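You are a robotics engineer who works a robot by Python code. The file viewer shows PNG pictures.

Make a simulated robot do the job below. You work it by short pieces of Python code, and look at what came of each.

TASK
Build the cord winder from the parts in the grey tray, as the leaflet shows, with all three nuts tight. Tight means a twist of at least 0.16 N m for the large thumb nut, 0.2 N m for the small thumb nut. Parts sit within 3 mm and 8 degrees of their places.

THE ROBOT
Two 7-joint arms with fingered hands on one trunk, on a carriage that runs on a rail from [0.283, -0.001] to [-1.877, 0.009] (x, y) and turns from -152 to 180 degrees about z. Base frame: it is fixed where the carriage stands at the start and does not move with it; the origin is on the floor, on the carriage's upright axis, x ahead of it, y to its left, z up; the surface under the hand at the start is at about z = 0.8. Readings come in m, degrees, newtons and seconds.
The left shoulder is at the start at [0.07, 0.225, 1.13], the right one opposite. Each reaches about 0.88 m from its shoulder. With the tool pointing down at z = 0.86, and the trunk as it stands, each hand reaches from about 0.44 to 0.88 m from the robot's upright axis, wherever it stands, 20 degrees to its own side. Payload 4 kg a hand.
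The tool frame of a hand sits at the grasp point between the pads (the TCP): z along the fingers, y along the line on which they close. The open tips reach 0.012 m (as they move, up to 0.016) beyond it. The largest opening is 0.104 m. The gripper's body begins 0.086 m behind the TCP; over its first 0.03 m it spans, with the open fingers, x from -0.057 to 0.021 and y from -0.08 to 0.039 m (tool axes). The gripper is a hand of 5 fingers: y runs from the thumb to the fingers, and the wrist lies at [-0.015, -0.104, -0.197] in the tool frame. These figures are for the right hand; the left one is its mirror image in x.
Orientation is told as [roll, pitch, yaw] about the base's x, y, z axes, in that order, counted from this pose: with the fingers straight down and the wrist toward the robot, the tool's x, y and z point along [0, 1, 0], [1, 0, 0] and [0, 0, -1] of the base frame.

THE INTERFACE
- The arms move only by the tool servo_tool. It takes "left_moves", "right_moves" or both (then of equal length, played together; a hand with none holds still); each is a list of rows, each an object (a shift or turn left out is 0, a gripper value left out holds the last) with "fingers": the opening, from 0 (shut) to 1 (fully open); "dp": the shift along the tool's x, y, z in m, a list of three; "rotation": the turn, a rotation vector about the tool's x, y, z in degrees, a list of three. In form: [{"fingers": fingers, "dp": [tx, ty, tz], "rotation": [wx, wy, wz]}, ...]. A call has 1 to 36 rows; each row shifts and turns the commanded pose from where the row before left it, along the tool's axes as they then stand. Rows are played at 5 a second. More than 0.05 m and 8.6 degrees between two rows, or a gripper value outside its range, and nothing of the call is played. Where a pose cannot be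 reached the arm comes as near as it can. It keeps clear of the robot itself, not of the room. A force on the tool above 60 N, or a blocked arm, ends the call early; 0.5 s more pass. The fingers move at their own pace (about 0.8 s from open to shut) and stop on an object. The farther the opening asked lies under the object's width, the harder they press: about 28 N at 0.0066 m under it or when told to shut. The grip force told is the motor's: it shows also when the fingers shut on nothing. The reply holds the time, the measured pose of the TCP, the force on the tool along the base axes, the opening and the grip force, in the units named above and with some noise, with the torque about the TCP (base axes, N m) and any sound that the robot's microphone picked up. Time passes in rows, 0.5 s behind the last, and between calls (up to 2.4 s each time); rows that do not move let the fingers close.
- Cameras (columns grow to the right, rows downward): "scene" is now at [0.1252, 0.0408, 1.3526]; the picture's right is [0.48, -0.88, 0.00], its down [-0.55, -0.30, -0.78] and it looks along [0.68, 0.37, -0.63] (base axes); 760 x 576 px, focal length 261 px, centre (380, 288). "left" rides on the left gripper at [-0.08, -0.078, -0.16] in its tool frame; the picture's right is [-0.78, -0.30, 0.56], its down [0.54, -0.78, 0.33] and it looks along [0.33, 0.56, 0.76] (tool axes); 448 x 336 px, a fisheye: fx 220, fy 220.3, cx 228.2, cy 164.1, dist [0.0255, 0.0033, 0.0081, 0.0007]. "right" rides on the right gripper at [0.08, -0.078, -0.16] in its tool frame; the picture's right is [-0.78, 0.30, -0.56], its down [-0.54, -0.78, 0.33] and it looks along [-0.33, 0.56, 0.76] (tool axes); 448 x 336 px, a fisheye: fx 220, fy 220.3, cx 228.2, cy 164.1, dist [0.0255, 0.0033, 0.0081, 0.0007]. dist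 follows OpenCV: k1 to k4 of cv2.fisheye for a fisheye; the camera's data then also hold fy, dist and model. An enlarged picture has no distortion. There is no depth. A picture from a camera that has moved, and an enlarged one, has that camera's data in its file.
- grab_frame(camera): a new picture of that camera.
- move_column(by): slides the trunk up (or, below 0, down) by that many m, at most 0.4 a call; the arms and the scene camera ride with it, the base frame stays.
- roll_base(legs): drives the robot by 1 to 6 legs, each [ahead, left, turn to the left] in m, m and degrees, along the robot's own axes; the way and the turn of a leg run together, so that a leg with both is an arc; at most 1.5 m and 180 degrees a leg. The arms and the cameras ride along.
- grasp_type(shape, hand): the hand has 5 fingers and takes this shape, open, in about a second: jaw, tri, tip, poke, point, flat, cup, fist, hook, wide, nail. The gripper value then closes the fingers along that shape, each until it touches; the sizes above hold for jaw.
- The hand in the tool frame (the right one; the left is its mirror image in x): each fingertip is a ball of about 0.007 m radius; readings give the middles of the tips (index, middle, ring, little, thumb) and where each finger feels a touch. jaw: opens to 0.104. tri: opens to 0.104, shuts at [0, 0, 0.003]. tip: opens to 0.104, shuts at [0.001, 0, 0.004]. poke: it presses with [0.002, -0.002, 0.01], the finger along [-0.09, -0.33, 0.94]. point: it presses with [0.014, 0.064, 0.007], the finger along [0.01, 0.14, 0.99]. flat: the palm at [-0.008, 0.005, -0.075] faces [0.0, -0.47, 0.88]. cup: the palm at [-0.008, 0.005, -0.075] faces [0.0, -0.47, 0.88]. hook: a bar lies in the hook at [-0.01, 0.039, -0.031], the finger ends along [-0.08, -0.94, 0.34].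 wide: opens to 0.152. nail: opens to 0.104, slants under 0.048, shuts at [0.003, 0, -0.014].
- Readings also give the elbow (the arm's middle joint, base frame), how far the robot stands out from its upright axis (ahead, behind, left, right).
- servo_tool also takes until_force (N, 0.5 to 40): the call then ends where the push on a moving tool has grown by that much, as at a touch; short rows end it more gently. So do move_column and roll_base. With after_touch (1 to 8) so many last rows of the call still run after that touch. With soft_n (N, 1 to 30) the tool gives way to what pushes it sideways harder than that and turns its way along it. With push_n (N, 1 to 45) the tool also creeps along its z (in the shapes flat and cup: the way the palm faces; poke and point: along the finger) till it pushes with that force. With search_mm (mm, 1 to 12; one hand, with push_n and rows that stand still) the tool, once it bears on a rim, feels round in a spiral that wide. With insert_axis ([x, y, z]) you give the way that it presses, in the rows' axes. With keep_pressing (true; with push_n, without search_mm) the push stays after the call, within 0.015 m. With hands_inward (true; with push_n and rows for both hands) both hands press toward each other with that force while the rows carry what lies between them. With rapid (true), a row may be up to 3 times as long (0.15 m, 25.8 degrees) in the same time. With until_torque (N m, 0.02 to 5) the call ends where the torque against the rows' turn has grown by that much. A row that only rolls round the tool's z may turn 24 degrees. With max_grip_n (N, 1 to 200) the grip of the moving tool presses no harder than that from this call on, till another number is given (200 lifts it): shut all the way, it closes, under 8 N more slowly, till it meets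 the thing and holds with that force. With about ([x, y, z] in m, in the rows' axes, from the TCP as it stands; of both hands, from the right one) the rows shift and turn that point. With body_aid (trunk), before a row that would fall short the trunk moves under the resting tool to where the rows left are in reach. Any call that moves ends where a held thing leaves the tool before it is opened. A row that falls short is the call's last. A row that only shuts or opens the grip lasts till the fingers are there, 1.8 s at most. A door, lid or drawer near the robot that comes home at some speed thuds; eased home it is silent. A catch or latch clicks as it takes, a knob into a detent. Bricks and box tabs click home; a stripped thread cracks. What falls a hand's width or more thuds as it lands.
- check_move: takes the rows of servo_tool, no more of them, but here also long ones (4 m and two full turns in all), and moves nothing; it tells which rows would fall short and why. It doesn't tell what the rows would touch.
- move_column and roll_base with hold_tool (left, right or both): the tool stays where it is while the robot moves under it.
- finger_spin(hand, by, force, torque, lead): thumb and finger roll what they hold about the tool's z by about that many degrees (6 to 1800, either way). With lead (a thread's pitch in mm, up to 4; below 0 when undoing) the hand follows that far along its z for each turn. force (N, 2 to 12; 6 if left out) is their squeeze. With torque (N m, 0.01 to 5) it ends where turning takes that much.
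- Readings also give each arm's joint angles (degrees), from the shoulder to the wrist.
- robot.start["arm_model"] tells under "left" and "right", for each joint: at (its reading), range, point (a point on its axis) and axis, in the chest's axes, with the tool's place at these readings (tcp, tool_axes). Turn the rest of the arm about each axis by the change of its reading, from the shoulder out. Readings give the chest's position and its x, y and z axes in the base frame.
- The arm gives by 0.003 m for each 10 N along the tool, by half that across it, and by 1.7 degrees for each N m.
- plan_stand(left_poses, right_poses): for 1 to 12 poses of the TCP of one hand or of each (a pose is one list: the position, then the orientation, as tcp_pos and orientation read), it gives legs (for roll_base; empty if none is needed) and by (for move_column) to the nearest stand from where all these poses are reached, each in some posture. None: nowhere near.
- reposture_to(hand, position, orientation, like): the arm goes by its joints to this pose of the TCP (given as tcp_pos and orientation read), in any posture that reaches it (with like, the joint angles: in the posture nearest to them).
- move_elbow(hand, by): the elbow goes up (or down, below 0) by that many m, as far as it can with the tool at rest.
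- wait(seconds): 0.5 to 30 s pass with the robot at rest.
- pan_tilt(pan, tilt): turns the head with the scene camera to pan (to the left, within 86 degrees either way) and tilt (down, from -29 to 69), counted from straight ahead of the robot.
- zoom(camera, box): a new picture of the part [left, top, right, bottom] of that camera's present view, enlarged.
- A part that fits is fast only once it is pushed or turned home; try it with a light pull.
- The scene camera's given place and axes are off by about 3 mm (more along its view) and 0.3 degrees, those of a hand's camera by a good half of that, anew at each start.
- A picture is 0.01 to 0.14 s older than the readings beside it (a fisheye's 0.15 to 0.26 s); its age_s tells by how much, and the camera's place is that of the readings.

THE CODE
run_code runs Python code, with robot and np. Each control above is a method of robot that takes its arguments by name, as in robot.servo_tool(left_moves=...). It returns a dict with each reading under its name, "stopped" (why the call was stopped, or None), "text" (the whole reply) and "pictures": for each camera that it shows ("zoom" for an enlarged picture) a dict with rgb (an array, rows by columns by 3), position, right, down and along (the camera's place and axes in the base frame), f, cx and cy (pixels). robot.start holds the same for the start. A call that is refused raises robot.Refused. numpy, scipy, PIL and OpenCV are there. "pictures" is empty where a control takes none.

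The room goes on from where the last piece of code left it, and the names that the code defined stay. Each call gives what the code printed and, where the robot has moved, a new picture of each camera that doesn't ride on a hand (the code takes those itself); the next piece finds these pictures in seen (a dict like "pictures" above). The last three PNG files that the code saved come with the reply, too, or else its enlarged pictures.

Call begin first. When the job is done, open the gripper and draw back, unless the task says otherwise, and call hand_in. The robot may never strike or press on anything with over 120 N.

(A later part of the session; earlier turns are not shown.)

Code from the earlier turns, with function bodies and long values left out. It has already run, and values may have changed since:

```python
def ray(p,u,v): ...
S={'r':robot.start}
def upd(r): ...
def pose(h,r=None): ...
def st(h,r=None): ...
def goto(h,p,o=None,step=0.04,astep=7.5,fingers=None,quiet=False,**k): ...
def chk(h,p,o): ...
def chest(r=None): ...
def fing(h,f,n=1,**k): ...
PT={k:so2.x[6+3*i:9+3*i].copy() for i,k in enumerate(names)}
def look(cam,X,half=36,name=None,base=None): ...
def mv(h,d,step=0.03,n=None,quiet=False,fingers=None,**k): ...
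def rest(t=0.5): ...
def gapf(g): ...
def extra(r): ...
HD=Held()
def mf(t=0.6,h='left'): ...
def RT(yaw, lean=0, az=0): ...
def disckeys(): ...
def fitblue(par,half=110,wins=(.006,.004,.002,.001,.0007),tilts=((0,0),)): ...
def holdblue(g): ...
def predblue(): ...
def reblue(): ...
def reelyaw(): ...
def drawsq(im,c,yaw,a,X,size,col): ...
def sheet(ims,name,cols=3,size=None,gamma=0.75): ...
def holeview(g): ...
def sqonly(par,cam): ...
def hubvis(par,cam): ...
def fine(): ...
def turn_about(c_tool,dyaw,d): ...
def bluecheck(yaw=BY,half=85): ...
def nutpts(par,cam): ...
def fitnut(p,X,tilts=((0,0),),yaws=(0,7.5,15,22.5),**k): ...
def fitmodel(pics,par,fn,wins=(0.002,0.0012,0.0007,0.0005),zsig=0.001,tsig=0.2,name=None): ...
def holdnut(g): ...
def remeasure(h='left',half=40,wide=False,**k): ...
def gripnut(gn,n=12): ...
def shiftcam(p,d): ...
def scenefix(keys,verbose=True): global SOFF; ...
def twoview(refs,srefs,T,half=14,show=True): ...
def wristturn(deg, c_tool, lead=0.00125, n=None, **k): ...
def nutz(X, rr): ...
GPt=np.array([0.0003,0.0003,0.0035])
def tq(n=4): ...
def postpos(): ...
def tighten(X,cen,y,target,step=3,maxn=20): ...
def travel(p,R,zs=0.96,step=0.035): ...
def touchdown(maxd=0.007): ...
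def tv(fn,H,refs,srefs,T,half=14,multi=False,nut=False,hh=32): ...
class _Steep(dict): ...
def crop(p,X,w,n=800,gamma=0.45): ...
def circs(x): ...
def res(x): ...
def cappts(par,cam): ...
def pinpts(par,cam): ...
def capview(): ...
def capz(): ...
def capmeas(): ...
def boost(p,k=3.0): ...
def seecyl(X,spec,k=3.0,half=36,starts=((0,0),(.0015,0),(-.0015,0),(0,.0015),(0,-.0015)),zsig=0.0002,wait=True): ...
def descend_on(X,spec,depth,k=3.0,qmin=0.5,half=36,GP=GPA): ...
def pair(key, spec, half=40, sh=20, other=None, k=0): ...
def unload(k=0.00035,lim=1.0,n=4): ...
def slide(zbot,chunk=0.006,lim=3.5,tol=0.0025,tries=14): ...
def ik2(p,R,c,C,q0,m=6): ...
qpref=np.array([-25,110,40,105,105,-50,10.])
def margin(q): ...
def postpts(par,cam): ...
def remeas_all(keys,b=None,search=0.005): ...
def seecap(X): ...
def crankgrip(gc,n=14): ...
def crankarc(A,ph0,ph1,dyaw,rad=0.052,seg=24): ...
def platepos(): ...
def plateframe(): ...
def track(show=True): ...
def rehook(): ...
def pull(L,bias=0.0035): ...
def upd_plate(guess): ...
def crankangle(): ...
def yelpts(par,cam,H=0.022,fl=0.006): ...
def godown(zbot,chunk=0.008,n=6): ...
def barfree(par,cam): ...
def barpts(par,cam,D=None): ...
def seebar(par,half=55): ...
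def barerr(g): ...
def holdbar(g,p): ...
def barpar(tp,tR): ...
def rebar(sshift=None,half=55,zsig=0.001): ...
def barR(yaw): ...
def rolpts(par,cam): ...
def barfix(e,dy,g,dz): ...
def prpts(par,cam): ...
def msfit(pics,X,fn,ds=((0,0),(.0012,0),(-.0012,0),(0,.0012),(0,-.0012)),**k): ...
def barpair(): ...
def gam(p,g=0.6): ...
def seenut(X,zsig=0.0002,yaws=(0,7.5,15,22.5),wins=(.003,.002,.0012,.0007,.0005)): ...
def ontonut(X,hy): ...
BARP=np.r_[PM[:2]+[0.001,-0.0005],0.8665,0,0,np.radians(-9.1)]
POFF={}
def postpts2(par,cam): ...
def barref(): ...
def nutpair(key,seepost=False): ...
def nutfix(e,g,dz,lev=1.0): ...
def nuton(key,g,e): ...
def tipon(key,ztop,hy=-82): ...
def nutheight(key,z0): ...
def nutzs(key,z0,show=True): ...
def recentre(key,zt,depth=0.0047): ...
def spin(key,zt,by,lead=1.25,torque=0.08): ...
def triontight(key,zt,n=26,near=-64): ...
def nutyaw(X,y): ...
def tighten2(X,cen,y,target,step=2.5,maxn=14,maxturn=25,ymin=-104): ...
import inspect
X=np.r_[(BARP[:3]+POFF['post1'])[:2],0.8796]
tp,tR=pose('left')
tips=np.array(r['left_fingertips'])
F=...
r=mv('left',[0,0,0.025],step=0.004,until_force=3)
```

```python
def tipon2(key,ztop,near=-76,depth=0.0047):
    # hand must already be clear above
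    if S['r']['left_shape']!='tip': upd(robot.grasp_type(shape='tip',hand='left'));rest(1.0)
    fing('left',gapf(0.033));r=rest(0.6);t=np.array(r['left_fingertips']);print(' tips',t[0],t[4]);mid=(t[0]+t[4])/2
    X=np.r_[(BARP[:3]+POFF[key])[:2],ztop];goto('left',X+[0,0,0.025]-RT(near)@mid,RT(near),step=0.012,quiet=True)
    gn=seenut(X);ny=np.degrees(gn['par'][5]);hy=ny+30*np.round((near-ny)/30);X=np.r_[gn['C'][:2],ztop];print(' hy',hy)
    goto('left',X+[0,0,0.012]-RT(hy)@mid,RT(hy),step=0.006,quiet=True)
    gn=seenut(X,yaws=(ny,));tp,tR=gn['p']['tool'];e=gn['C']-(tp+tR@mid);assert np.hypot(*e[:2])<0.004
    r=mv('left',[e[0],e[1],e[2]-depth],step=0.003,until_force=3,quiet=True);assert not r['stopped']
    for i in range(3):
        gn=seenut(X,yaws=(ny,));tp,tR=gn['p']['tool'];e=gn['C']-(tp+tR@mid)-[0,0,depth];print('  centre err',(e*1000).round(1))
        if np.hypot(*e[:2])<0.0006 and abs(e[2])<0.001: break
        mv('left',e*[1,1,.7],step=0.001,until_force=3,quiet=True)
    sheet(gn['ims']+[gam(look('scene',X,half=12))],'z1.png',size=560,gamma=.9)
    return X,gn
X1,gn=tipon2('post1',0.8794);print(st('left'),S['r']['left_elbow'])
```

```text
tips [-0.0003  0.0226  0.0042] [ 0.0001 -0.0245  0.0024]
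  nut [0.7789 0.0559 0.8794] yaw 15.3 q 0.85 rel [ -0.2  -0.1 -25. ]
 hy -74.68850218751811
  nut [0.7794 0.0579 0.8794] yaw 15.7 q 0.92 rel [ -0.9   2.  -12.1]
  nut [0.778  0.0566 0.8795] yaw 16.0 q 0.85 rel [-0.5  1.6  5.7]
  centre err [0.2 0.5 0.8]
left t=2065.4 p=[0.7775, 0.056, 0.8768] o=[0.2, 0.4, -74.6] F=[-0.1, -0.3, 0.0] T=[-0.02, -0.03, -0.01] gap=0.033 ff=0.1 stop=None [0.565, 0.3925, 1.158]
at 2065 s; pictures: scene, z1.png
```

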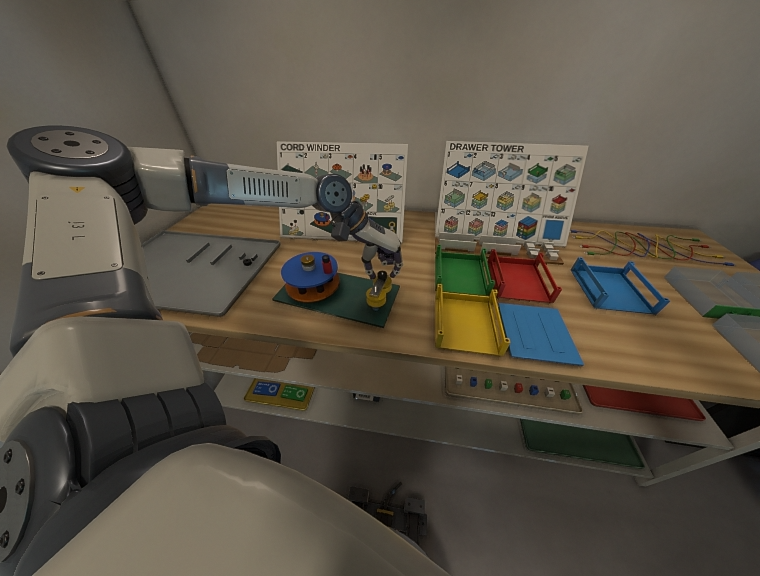

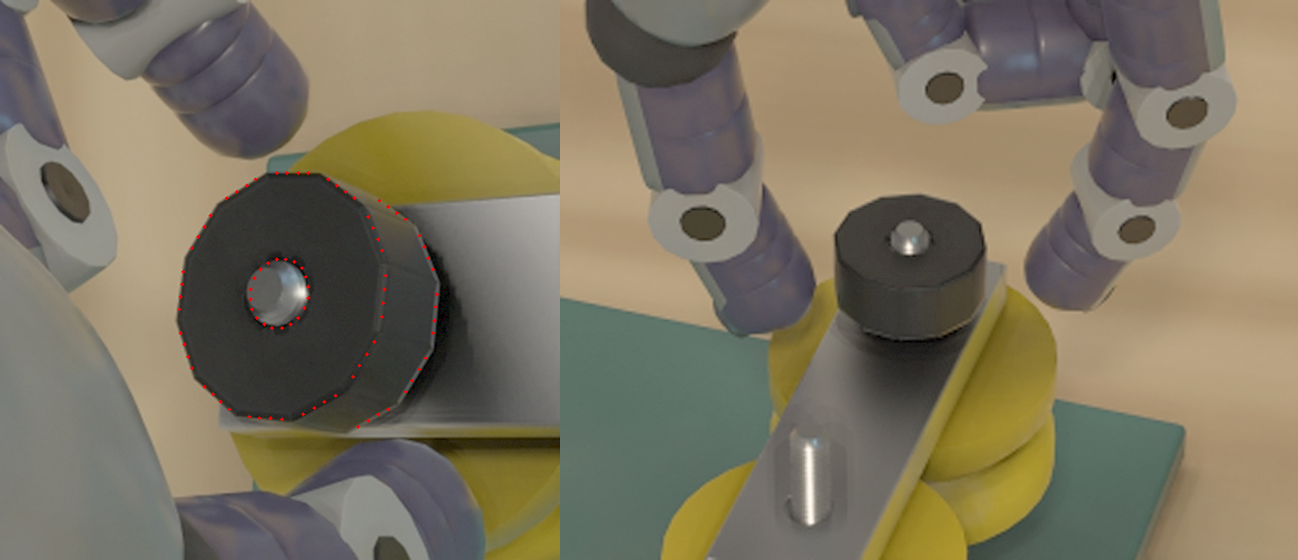

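```python
fing('left',gapf(0.033),max_grip_n=24)
r=upd(robot.finger_spin(hand='left',by=40,force=12,torque=0.27,lead=1.5));print(st('left'),{k:v for k,v in extra(r).items()});print(r['text'][:600])
print(mf(),S['r']['left_fingertips'])
gn=seenut(X1);sheet(gn['ims']+[gam(look('scene',X1,half=12))],'z1.png',size=560,gamma=.9)
```

```text
left t=2079.1 p=[0.7792, 0.0562, 0.8785] o=[0.2, 0.4, -74.6] F=[0.8, 0.0, -0.7] T=[-0.02, 0.01, 0.02] gap=0.0282 ff=0.0 stop=None {'left_mean force': [0.61, 0.04, 0.02], 'right_mean force': [0.02, 0.0, 0.08], 'fingers rolled': 39.0, 'strokes': 5}
time_s: 2079.1
left_tcp_pos: [0.7792, 0.0562, 0.8785]
left_orientation: [0.2, 0.4, -74.6]
left_ft_force: [0.8, 0.0, -0.7]
left_mean force: [0.61, 0.04, 0.02]
left_ft_torque: [-0.02, 0.01, 0.02]
left_finger_gap: 0.0282
left_finger_force: 0.0
left_shape: tip
left_fingertips: [[-0.0005, 0.0192, 0.0037], [0.0074, -0.0038, -0.0506], [0.0252, -0.0073, -0.0589], [0.0358, -0.0079, -0.0648], [-0.001, -0.0235, 0.0026]]
left_joint angles: [-47.8, 116.2, 37.8, 102.8, 123.7, -40.9, -32.4]
left_elbow: [0.5643, 0.3966, 1.1582]
right_tcp_pos: [0.4784, -0.4713, 1.0955]
right_orientation: [-0.1, -0.1, -24.4]
ri
[-0.19 -0.02  0.01] [[-0.0002, 0.02, 0.0037], [0.009, -0.0038, -0.0476], [0.0242, -0.0081, -0.0567], [0.0372, -0.0084, -0.0615], [0.0002, -0.0212, 0.0032]]
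  nut [0.7792 0.0566 0.8795] yaw 14.4 q 0.88 rel [-0.5  1.4  4.6]
at 2080 s; pictures: scene, z1.png
```

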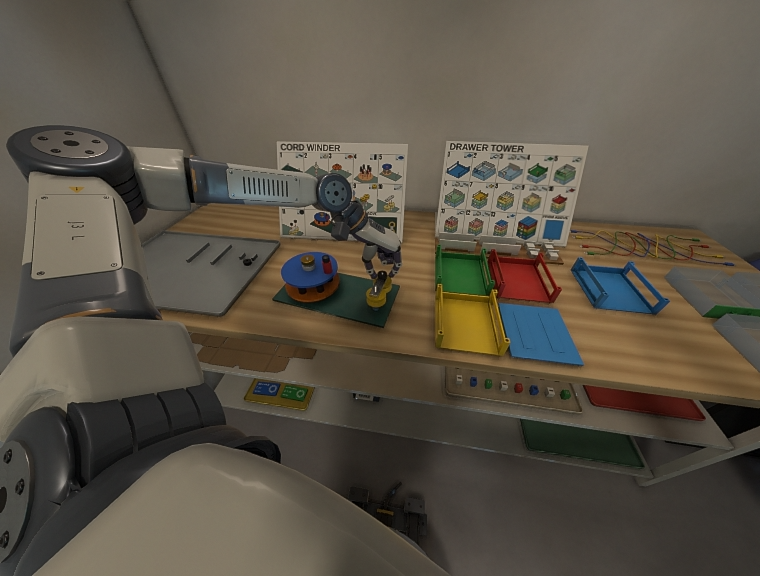

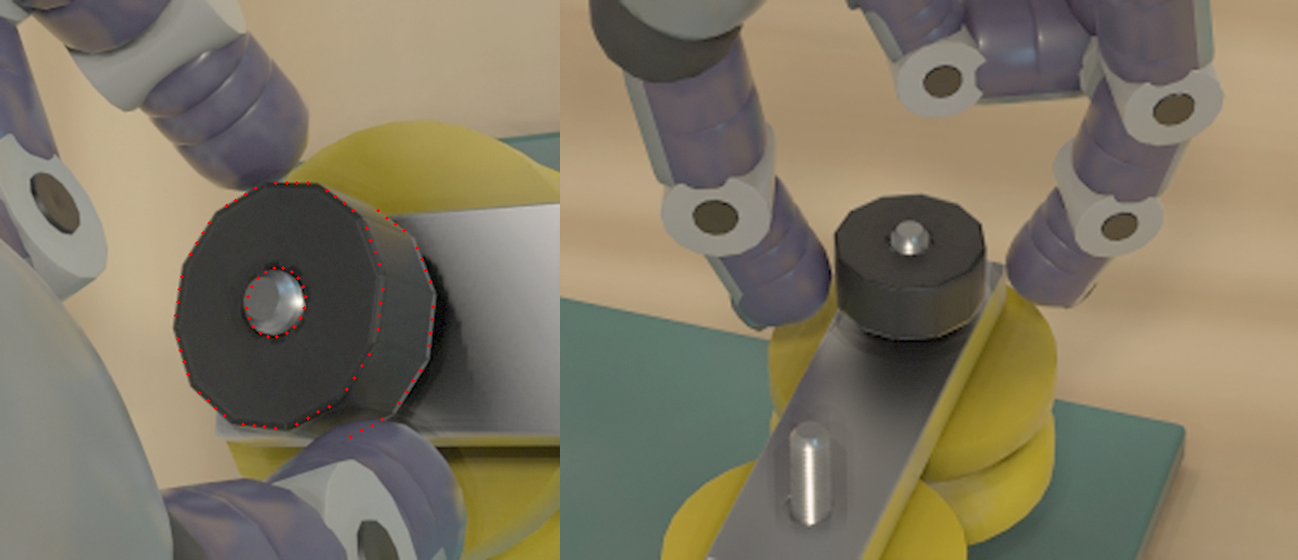

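```python
imA=look('scene',X1,half=7)
r=upd(robot.finger_spin(hand='left',by=120,force=12,torque=0.27,lead=1.5));print(st('left'),{k:v for k,v in extra(r).items()})
print(mf(),S['r']['left_fingertips'])
gn=seenut(X1);sheet(gn['ims']+[gam(look('scene',X1,half=12))],'z1.png',size=560,gamma=.9)
```

```text
left t=2132.6 p=[0.7712, 0.0462, 0.8818] o=[-0.1, 0.2, -54.4] F=[-0.5, 0.3, 0.7] T=[0.04, 0.03, 0.04] gap=0.0388 ff=0.0 stop=it turns too hard, or the strokes slip, at about 0.25 N m {'fingers rolled': 108.0, 'strokes': 6}
[-0.11  0.09  0.24] [[0.0008, 0.026, 0.0041], [0.009, -0.0038, -0.0476], [0.0242, -0.0081, -0.0567], [0.036, -0.008, -0.062], [-0.0003, -0.0266, 0.0021]]
  nut [0.7809 0.0579 0.8794] yaw 32.6 q 0.69 rel [ 9.4 12.1  1.2]
at 2134 s; pictures: scene, z1.png
```

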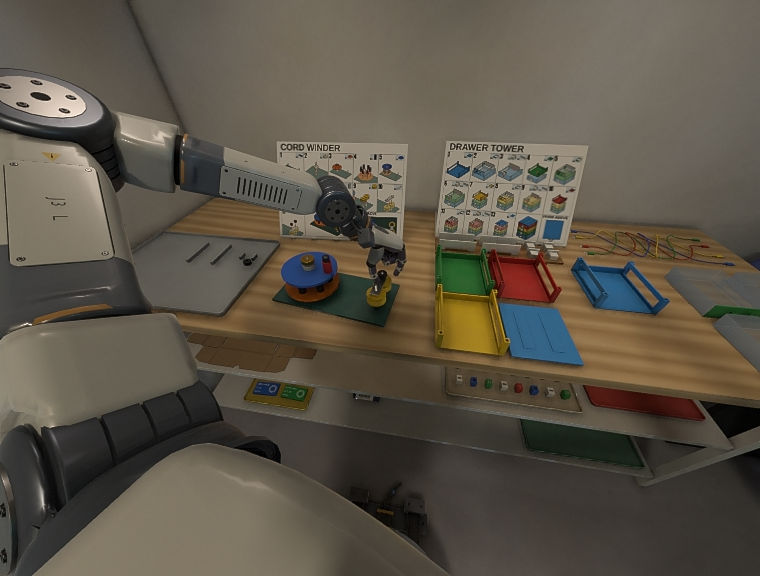

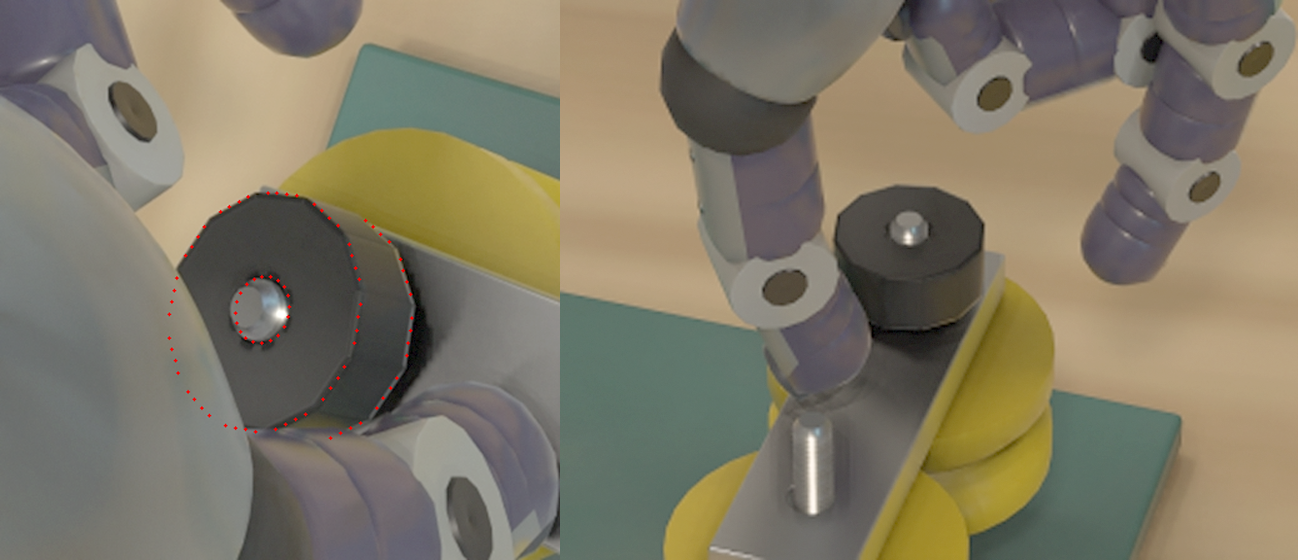

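```python
r=mv('left',[0,0,0.02],step=0.004,until_force=3);assert not r['stopped']
mv('left',[0.005,0.008,0.025],step=0.012)
zt=nutzs('post1',0.8794)
```

```text
left t=2135.3 p=[0.7724, 0.0441, 0.9024] o=[-0.1, 0.1, -54.5] F=[-0.4, 0.4, 0.5] T=[-0.01, 0.02, 0.01] gap=0.0388 ff=0.1 stop=None
left t=2136.4 p=[0.7774, 0.0522, 0.9276] o=[-0.1, 0.1, -54.5] F=[-0.3, 0.0, 1.0] T=[-0.01, 0.02, 0.04] gap=0.0388 ff=0.1 stop=None
 nut top over bar 15.41 side 1.0 yaw 14.0 q 0.75 bar q 0.8 [ 0.3  1.  -0. ]
at 2136 s; pictures: scene, z1.png
```

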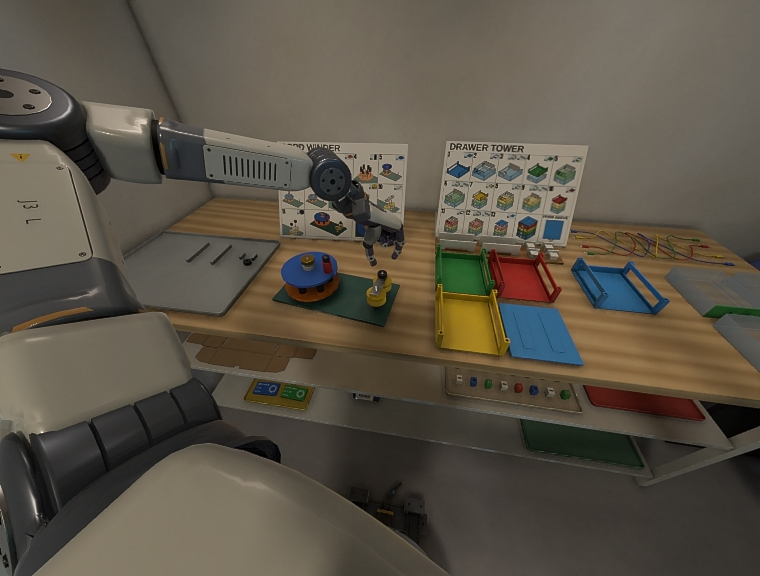

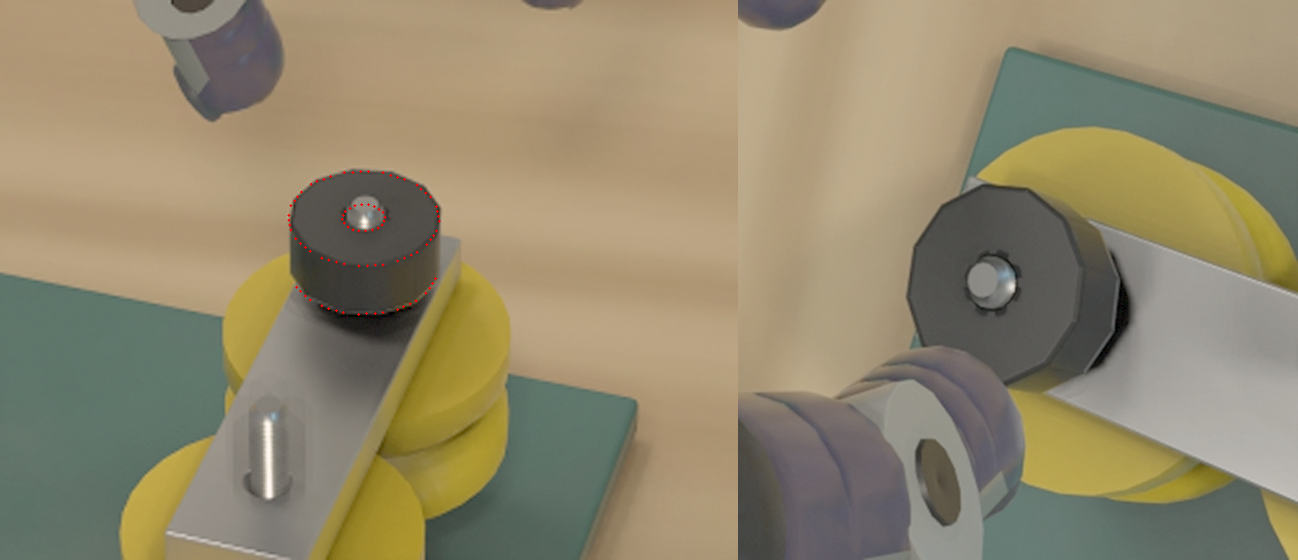

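```python
upd(robot.grasp_type(shape='tri',hand='left'));rest(1.0);fing('left',gapf(0.05))
goto('left',[0.775,0.057,0.93],RT(-76),step=0.012)
gn=seenut(X1+[0.002,0.001,0])
BARP[:2]+=gn['C'][:2]-(BARP[:3]+POFF['post1'])[:2]
b,bs,ph,ps_,a,d=barref();print(a['par'].round(4),BARP.round(4))
zt=nutzs('post1',0.8794)
```

```text
left t=2141.1 p=[0.7748, 0.0583, 0.9303] o=[0.2, 0.1, -76.4] F=[-0.5, -0.1, -0.3] T=[-0.02, -0.03, -0.04] gap=0.0494 ff=0.0 stop=None
  nut [0.7826 0.0571 0.8794] yaw 31.9 q 0.77 rel [  7.3   0.4 -47.3]
 bar [-0.2  0.4 -0. ] [-9.7 -9.3] 0.63 0.85 d [-0.3 -0.1  0. ]
[ 0.7581  0.0609  0.8665 -0.     -0.     -0.17  ] [ 0.7583  0.0605  0.8665  0.      0.     -0.1588]
 nut top over bar 12.61 side 0.4 yaw 1.7 q 0.82 bar q 0.82 [ 0.1  0.5 -0. ]
at 2142 s; pictures: scene, z2.png, z1.png
```

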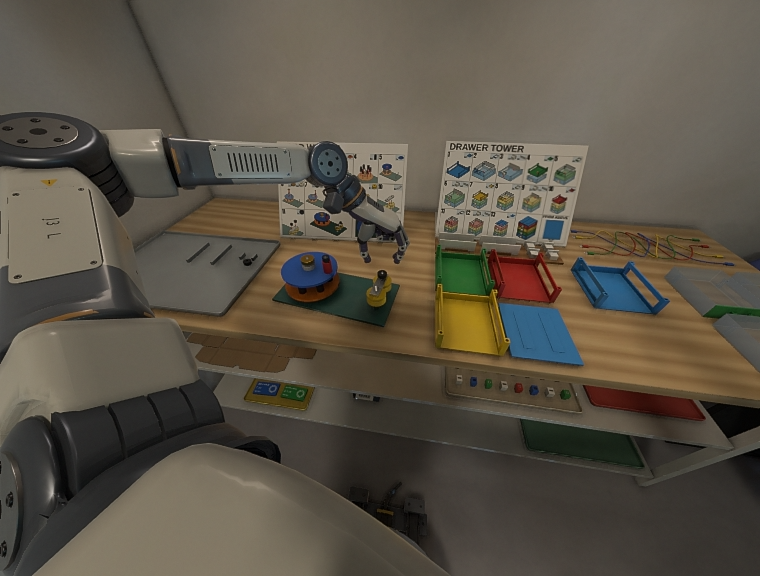

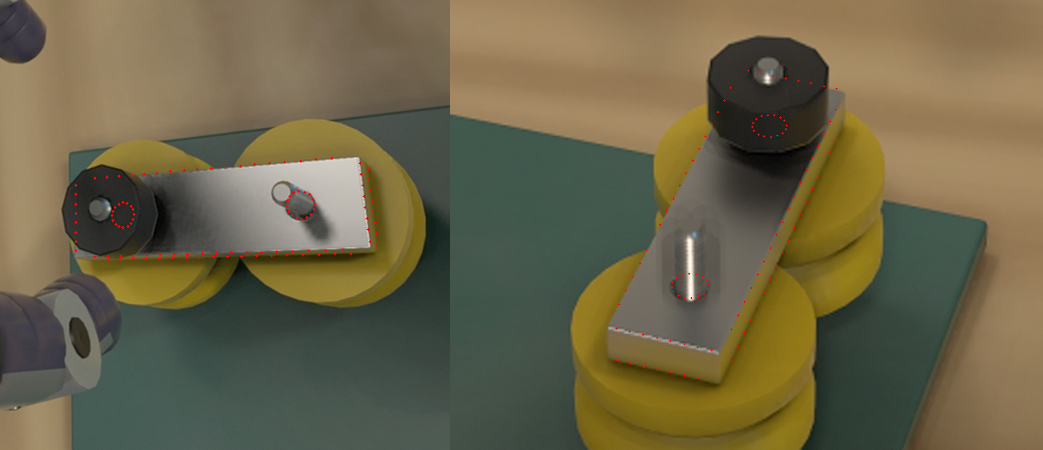

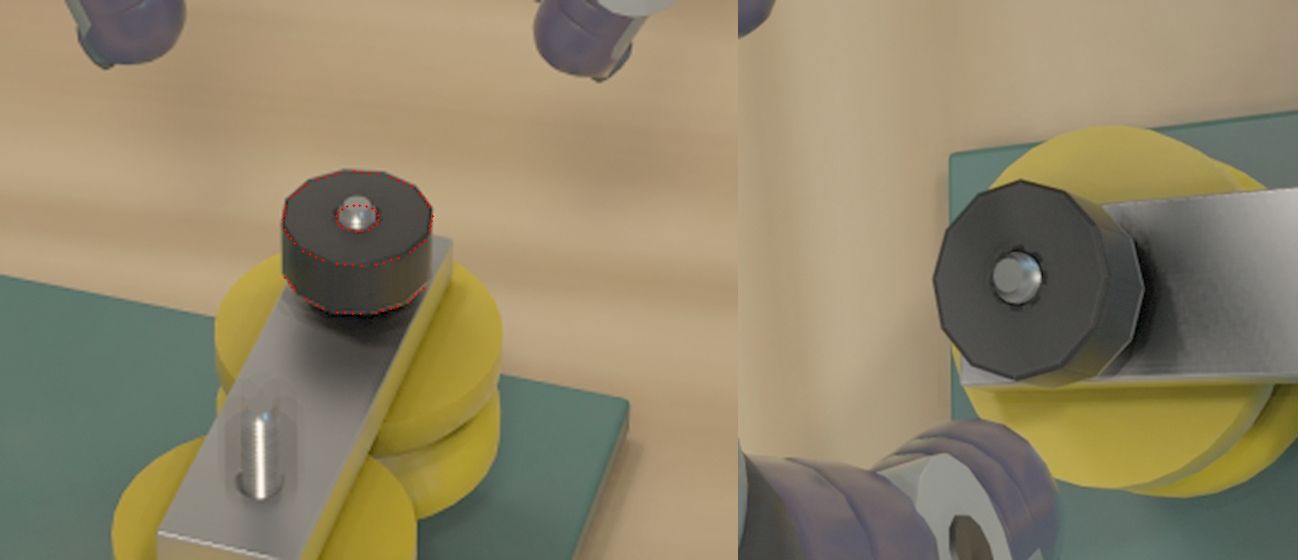

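```python
BARP[:]=a['par'];BARP[5]=np.radians(-9.5);FARYAW=1.8
u=np.array([np.cos(BARP[5]),np.sin(BARP[5]),0]);PT['post1'][:2]=(BARP[:3]+POFF['post1'])[:2];PT['post2'][:2]=(BARP[:3]-0.0245*u)[:2];print(PT['post1'],PT['post2'],POFF)
goto('left',[0.775,0.057,0.985],RT(-60),step=0.02);goto('left',[0.78,0.20,0.985],RT(-35),step=0.03);print(S['r']['left_elbow'],S['r']['left_joint angles'])
```

```text
[0.78240994 0.05756621 0.8834    ] [0.73398354 0.06497494 0.8834    ] {'post1': array([ 0.0242624 , -0.00336507,  0.01588134])}
left t=2143.3 p=[0.776, 0.0571, 0.9836] o=[0.1, 0.1, -59.8] F=[-0.5, -0.2, 0.3] T=[0.02, 0.01, -0.02] gap=0.0494 ff=0.0 stop=None
left t=2144.8 p=[0.7787, 0.196, 0.9842] o=[-0.2, -0.4, -35.2] F=[-0.2, -0.1, 0.0] T=[0.0, 0.0, 0.01] gap=0.0494 ff=0.1 stop=None
[0.4813, 0.4738, 1.0727] [5.0, 90.3, 16.0, 111.1, 90.9, -72.8, 11.7]
at 2145 s; pictures: scene
```

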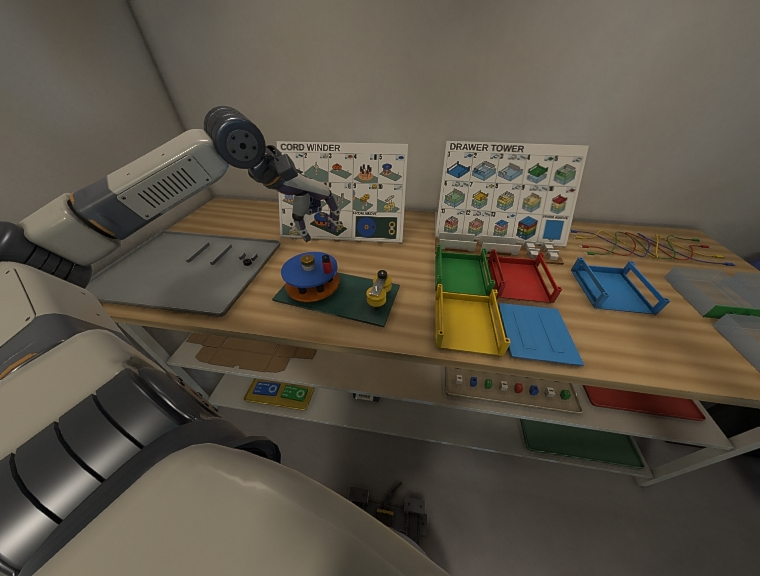

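```python
for i in range(2):
    r=upd(robot.roll_base(legs=[[0,0,10]],hold_tool='left'));print(st('left'),r['left_elbow'],r['left_joint angles'],{k:v for k,v in r.items() if 'base' in k})
upd(robot.pan_tilt(pan=24,tilt=42))
XN=np.array([0.8565,0.4753,0.818])
sheet([gam(look('scene',XN,half=22))],'z1.png',size=700,gamma=.9)
```

```text
left t=2147.0 p=[0.7767, 0.2002, 0.9847] o=[-0.1, 0.0, -34.7] F=[0.3, -0.1, 0.4] T=[0.05, 0.0, -0.01] gap=0.0494 ff=0.1 stop=None [0.4478, 0.4669, 1.2131] [-24.2, 118.4, 26.9, 105.0, 110.5, -46.6, 7.5] {}
left t=2148.9 p=[0.7786, 0.1991, 0.9848] o=[-0.4, -0.2, -35.0] F=[0.4, -0.4, -0.1] T=[0.01, -0.01, 0.02] gap=0.0494 ff=0.0 stop=None [0.438, 0.4441, 1.239] [-39.9, 133.0, 39.1, 97.2, 119.9, -40.9, 2.0] {}
at 2150 s; pictures: scene, z1.png
```

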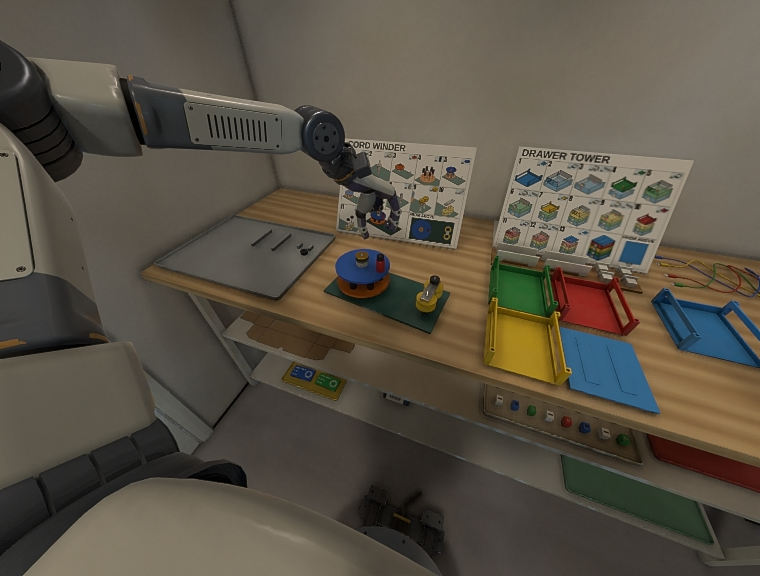

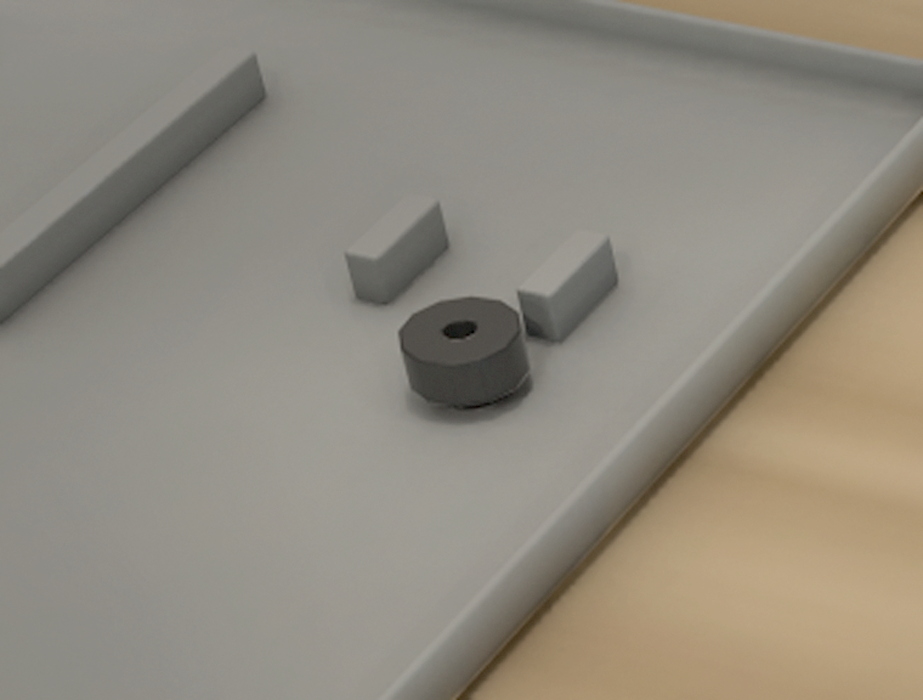

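```python
print(GPt)
fing('left',gapf(0.034))
goto('left',[0.84,0.46,0.985],RT(-35),step=0.03);print(S['r']['left_elbow'],S['r']['left_joint angles'])
goto('left',XN+[0,0,0.09]-RT(-45)@GPt,RT(-45),step=0.02);print(S['r']['left_elbow'],S['r']['left_joint angles'])
gn=seenut(XN)
pw=gam(look('left',XN+[0.01,0,0],half=60));sheet([pw],'z1.png',size=900,gamma=.9);print(pw['rgb'].shape)
```

```text
[0.0003 0.0003 0.0035]
left t=2153.6 p=[0.8383, 0.4597, 0.9827] o=[-0.4, -0.2, -35.0] F=[1.1, 0.0, 1.3] T=[-0.02, -0.02, -0.02] gap=0.0325 ff=0.1 stop=None
[0.4458, 0.4781, 1.1612] [-56.2, 123.0, 49.2, 52.6, 137.2, -64.9, -46.5]
left t=2155.1 p=[0.8554, 0.477, 0.9126] o=[0.4, 0.3, -44.6] F=[-0.5, -0.5, 0.2] T=[-0.02, 0.04, -0.01] gap=0.0325 ff=0.2 stop=None
[0.4937, 0.4479, 1.1405] [-66.5, 131.4, 36.1, 36.8, 162.6, -67.3, -71.4]
  nut [0.8554 0.4748 0.818 ] yaw 5.8 q 0.99 rel [ -0.7  -1.4 -91.3]
(448, 448, 3)
at 2156 s; pictures: scene, z1.png
```

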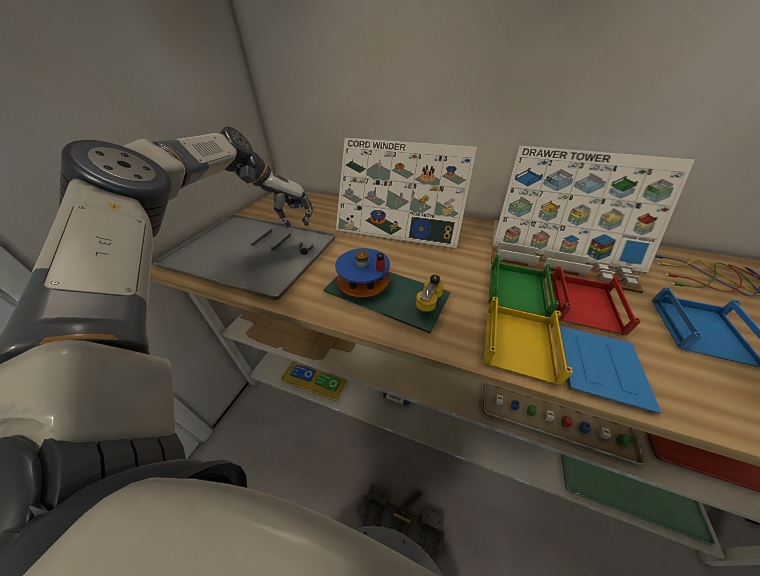

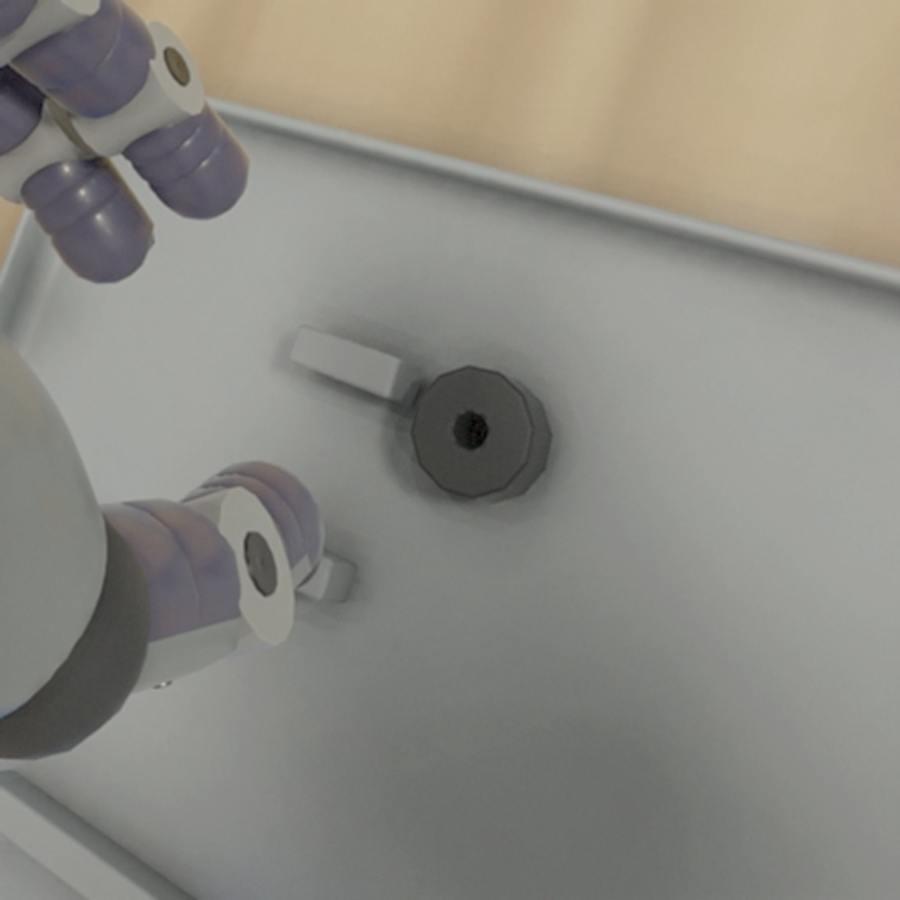

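```python
def onz(p,u,v,z):
    c,d=ray(p,u,v);return c+d*(z-c[2])/d[2]
k=448/900
R1=np.array([onz(pw,u*k,v*k,0.8145) for u,v in [(303,325),(402,358),(391,399),(290,359)]]);R2=np.array([onz(pw,u*k,v*k,0.8145) for u,v in [(333,556),(322,600)]])
print(((R1-gn['C'])*1000).round(1),((R2-gn['C'])*1000).round(1),onz(pw,420*k,384*k,0.8045)-gn['C'],onz(pw,410*k,418*k,0.8045)-gn['C'], onz(pw,560*k,190*k,0.813)-gn['C'])
tips=np.array(S['r']['left_fingertips']);print(tips)
import shapely
```

```text
[[42.3 -7.9 -3.5]
 [19.1 -8.3 -3.5]
 [18.6 -0.2 -3.5]
 [42.7 -0.6 -3.5]] [[20.  31.2 -3.5]
 [19.3 39.5 -3.5]] [ 0.01867474 -0.00480947 -0.0134914 ] [ 0.01847703  0.00211717 -0.0134914 ] [-0.00050935 -0.0480768  -0.0049914 ]
[[-0.0093  0.0239  0.0042]
 [ 0.0095  0.024   0.0038]
 [ 0.0251 -0.0075 -0.055 ]
 [ 0.037  -0.0079 -0.0626]
 [ 0.0004 -0.0238  0.0031]]
Traceback (most recent call last):
  File "code234", line 8, in <module>
    import shapely
ModuleNotFoundError: No module named 'shapely'
at 2156 s; pictures: none, as the robot has not moved
```

```python
print(S['r']['text'][-900:])
XN=gn['C'].copy()
c=chk('left',XN+[0,0,0.0],[0,0,-84]);print(c['text'][:700])
ps=robot.plan_stand(left_poses=[[*XN,0,0,-84],[*(XN+[0,0,0.15]),0,0,-84]]);print(ps.get('text'))
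```

```text
left_joint angles: [-66.4, 131.3, 36.1, 36.9, 162.5, -67.3, -71.4]
left_elbow: [0.4937, 0.4479, 1.1405]
right_tcp_pos: [0.6191, -0.3356, 1.0962]
right_orientation: [0.0, 0.0, -4.4]
right_ft_force: [-0.3, -0.8, -0.2]
right_mean force: [-0.21, -0.02, -0.26]
right_ft_torque: [0.01, -0.02, -0.01]
right_finger_gap: 0.1035
right_finger_force: 0.1
right_shape: jaw
right_fingertips: [[0.0062, 0.0575, 0.0036], [-0.0108, 0.0579, 0.004], [-0.0275, 0.06, 0.0], [-0.043, 0.0568, -0.0185], [-0.0003, -0.0587, 0.0018]]
right_joint angles: [106.3, 65.7, -64.5, 114.0, -95.0, 99.3, -134.0]
right_elbow: [0.3457, -0.5437, 1.1141]
trunk travel left (down, up): [-0.558, 0.382]
robot x, y, heading: [0.1669, -0.0018, -4.5]
stands out: [0.709, 2.266, 0.667, 0.602]
chest position: [0.1657, -0.0004, 1.06]
chest axes: [[0.997, -0.077, 0.0001], [0.077, 0.997, 0.0], [-0.0001, 0.0001, 1.0]]
head pan, tilt: [24.0, 42.0]
left hand would fall short: row 1, 2, 3, 4, 5 (row 1: joint 1, 5 at its end (1 is at the shoulder); short by 0.019 m and 8.0 degrees; no clear posture reaches the last pose from here; it does with the tool turned by [23.0, -19.0, 0.0] degrees about the base axes; with body_aid the robot looks for a place from which the rows are in reach)
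left fingertips at the last pose, as now bent (base frame): [[0.85, 0.449, 0.815], [0.868, 0.451, 0.815], [0.881, 0.484, 0.874], [0.893, 0.486, 0.881], [0.855, 0.498, 0.816]]
legs: [[0.1174, 0.0083, 0.0], [0.0, 0.0, -15.0]]
by: 0.0
at 2156 s; pictures: scene
```

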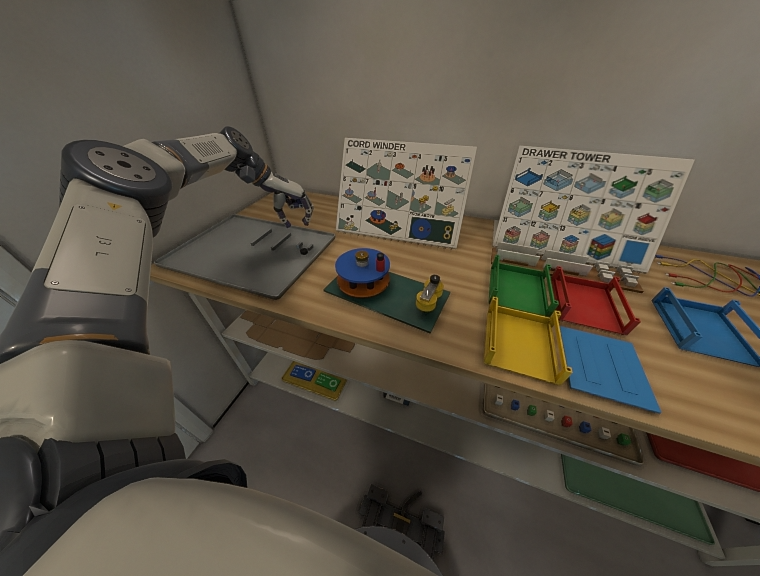

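```python
for y in (-54,-45,36): print(y,chk('left',XN,[0,0,y])['text'][:330],'\n')
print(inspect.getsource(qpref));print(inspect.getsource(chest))
```

```text
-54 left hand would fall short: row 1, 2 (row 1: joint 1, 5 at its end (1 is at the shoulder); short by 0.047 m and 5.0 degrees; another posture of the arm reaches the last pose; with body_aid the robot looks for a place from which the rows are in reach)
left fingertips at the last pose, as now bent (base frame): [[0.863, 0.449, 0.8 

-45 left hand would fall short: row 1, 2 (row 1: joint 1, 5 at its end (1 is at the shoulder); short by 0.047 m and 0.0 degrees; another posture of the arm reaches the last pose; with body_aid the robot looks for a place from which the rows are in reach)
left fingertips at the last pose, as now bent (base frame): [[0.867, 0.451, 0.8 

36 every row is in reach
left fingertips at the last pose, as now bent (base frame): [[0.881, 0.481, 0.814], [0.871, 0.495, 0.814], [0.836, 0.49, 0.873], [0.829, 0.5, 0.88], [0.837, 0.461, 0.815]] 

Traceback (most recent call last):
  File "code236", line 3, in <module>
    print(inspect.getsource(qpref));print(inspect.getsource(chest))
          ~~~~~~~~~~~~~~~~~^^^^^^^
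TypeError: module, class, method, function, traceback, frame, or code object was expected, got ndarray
at 2156 s; pictures: scene
```

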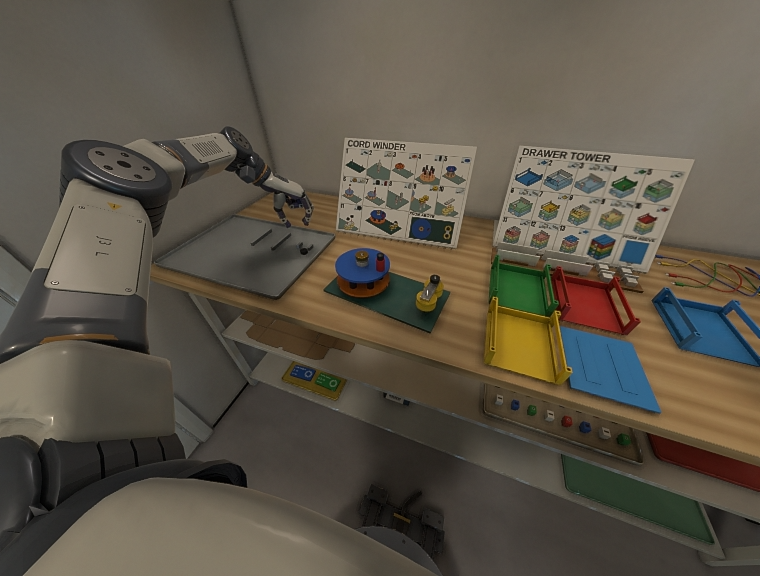

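```python
for y in (-25,-5,15,36):
    goto('left',[0.852,0.472,0.93],RT(y),step=0.02,quiet=True);r=S['r'];print(y,r['left_tcp_pos'],r['left_orientation'],r['left_elbow'],r['left_joint angles'])
    assert r['left_elbow'][2]>1.0
print(chk('left',XN,[0,0,66])['text'][:400])
```

```text
-25 [0.8535, 0.4726, 0.9309] [0.0, -0.1, -25.2] [0.4535, 0.4704, 1.176] [-53.6, 126.9, 29.5, 55.5, 150.0, -50.1, -44.5]
-5 [0.8525, 0.47, 0.9305] [-0.3, -0.1, -4.8] [0.4413, 0.4679, 1.2053] [-44.5, 128.9, 18.2, 67.5, 136.8, -36.9, -12.1]
15 [0.8525, 0.4723, 0.9284] [0.0, 0.0, 14.6] [0.4507, 0.4332, 1.2396] [-40.7, 137.3, 6.5, 73.2, 126.5, -30.6, 21.3]
36 [0.8521, 0.4721, 0.9298] [0.1, 0.0, 36.2] [0.468, 0.3965, 1.2585] [-41.5, 144.6, 3.2, 74.5, 113.9, -36.0, 56.8]
every row is in reach
left fingertips at the last pose, as now bent (base frame): [[0.872, 0.494, 0.814], [0.856, 0.501, 0.815], [0.828, 0.479, 0.874], [0.817, 0.483, 0.881], [0.843, 0.454, 0.815]]
at 2160 s; pictures: scene
```

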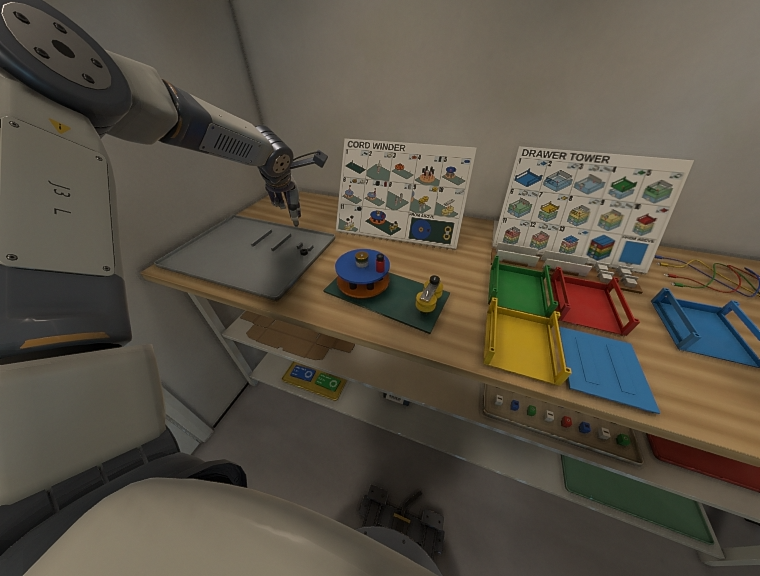

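```python
ps=seen['scene'];L=[onz(ps,336,232,0.801),onz(ps,457,249,0.801)];print(np.round(L,3))
assert min(L[0][0],L[1][0])>0.95
goto('left',[0.855,0.474,0.90],RT(66),step=0.012);r=S['r'];print(r['left_elbow'],r['left_joint angles'])
gn=ontonut(XN,65.8);print(st('left'),S['r']['left_elbow'],S['r'].get('left_touch'))
```

```text
[[1.027 0.453 0.801]
 [1.062 0.027 0.801]]
left t=2161.1 p=[0.8556, 0.4763, 0.901] o=[0.1, -0.1, 66.0] F=[-0.4, 0.7, -0.2] T=[-0.02, 0.0, 0.01] gap=0.0325 ff=0.1 stop=None
[0.5059, 0.3815, 1.2274] [-51.8, 147.0, 12.1, 67.3, 104.2, -55.9, 89.4]
  nut [0.8564 0.4745 0.818 ] yaw 65.3 q 0.89 rel [  2.1   0.8 -30.3]
  nut [0.8568 0.4748 0.818 ] yaw 66.2 q 0.92 rel [  0.8  -0.3 -11.3]
left t=2166.6 p=[0.8572, 0.4732, 0.8191] o=[0.3, -0.1, 65.9] F=[0.1, -0.4, 0.5] T=[0.0, 0.01, -0.03] gap=0.0325 ff=0.0 stop=None
  nut [0.8569 0.4742 0.818 ] yaw 65.7 q 0.9 rel [-0.5  0.8  1.9]
  nut [0.8563 0.4752 0.818 ] yaw 66.3 q 0.94 rel [-0.2 -0.   1.9]
left t=2170.5 p=[0.8566, 0.4732, 0.8168] o=[0.2, -0.1, 65.9] F=[-0.3, 0.2, -0.1] T=[-0.03, -0.01, 0.02] gap=0.0337 ff=0.1 stop=stopped in row 9 (left hand): the force on the tool changed by as much as was asked; the commanded pose now lies on the row's line, as far along as the tool got
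[ 0.07 -0.36  0.57]
  nut [0.8563 0.4742 0.8179] yaw 65.8 q 0.93 rel [ 0.7 -0.8  5.3]
left t=2172.2 p=[0.8557, 0.4752, 0.8163] o=[0.2, -0.1, 65.9] F=[0.5, 0.3, -0.2] T=[-0.02, -0.01, 0.0] gap=0.0339 ff=0.0 stop=None [0.517, 0.4066, 1.1667] None
at 2172 s; pictures: scene, z1.png
```

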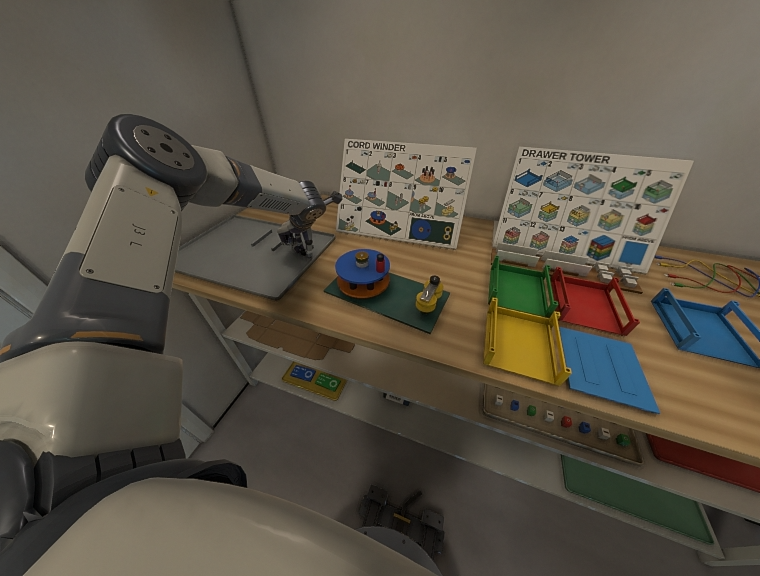

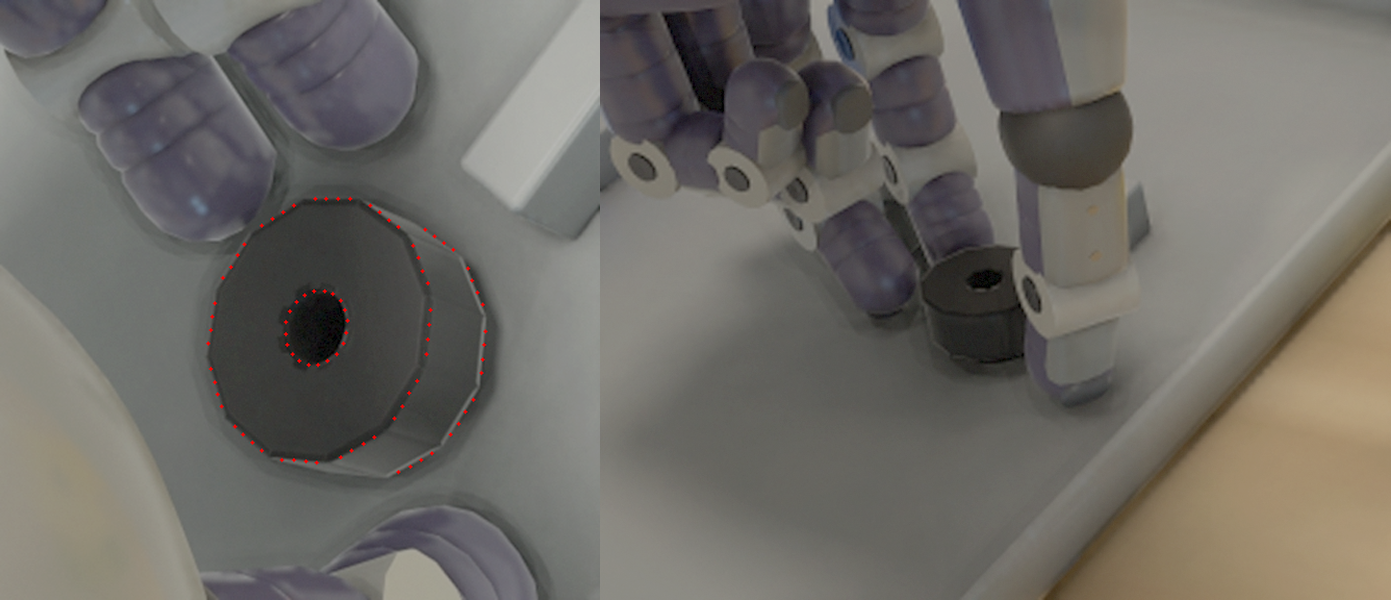

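```python
gripnut(gn,n=10);print(HD.top,HD.ax,st('left'))
```

```text
held top [-0.67 -0.1  -1.78] bot [-0.69 -0.11  7.92] tilt(world) [0. 0.] q 0.93
 grip 0.0169 9.2 [[-0.0069, 0.0094, 0.0029], [0.0067, 0.0078, 0.0032], None, None, [-0.0015, -0.0133, 0.004]]
 lifted 0.0169 9.7 [[-0.0073, 0.0095, 0.0045], [0.0064, 0.0088, 0.0044], None, None, [-0.0016, -0.0121, 0.0029]] [0.13, -0.05, -0.04]
held top [ 0.07  0.52 -1.34] bot [0.13 0.2  8.35] tilt(world) [-1.4  1.2] q 0.92
[ 7.28692327e-05  5.23479778e-04 -1.33939387e-03] [-0.00588074  0.03355842 -0.99941946] left t=2176.1 p=[0.8566, 0.4727, 0.8468] o=[0.3, -0.1, 65.9] F=[0.4, 0.0, 1.4] T=[-0.01, 0.01, 0.01] gap=0.0169 ff=9.7 stop=None
at 2176 s; pictures: scene, z0.png
```

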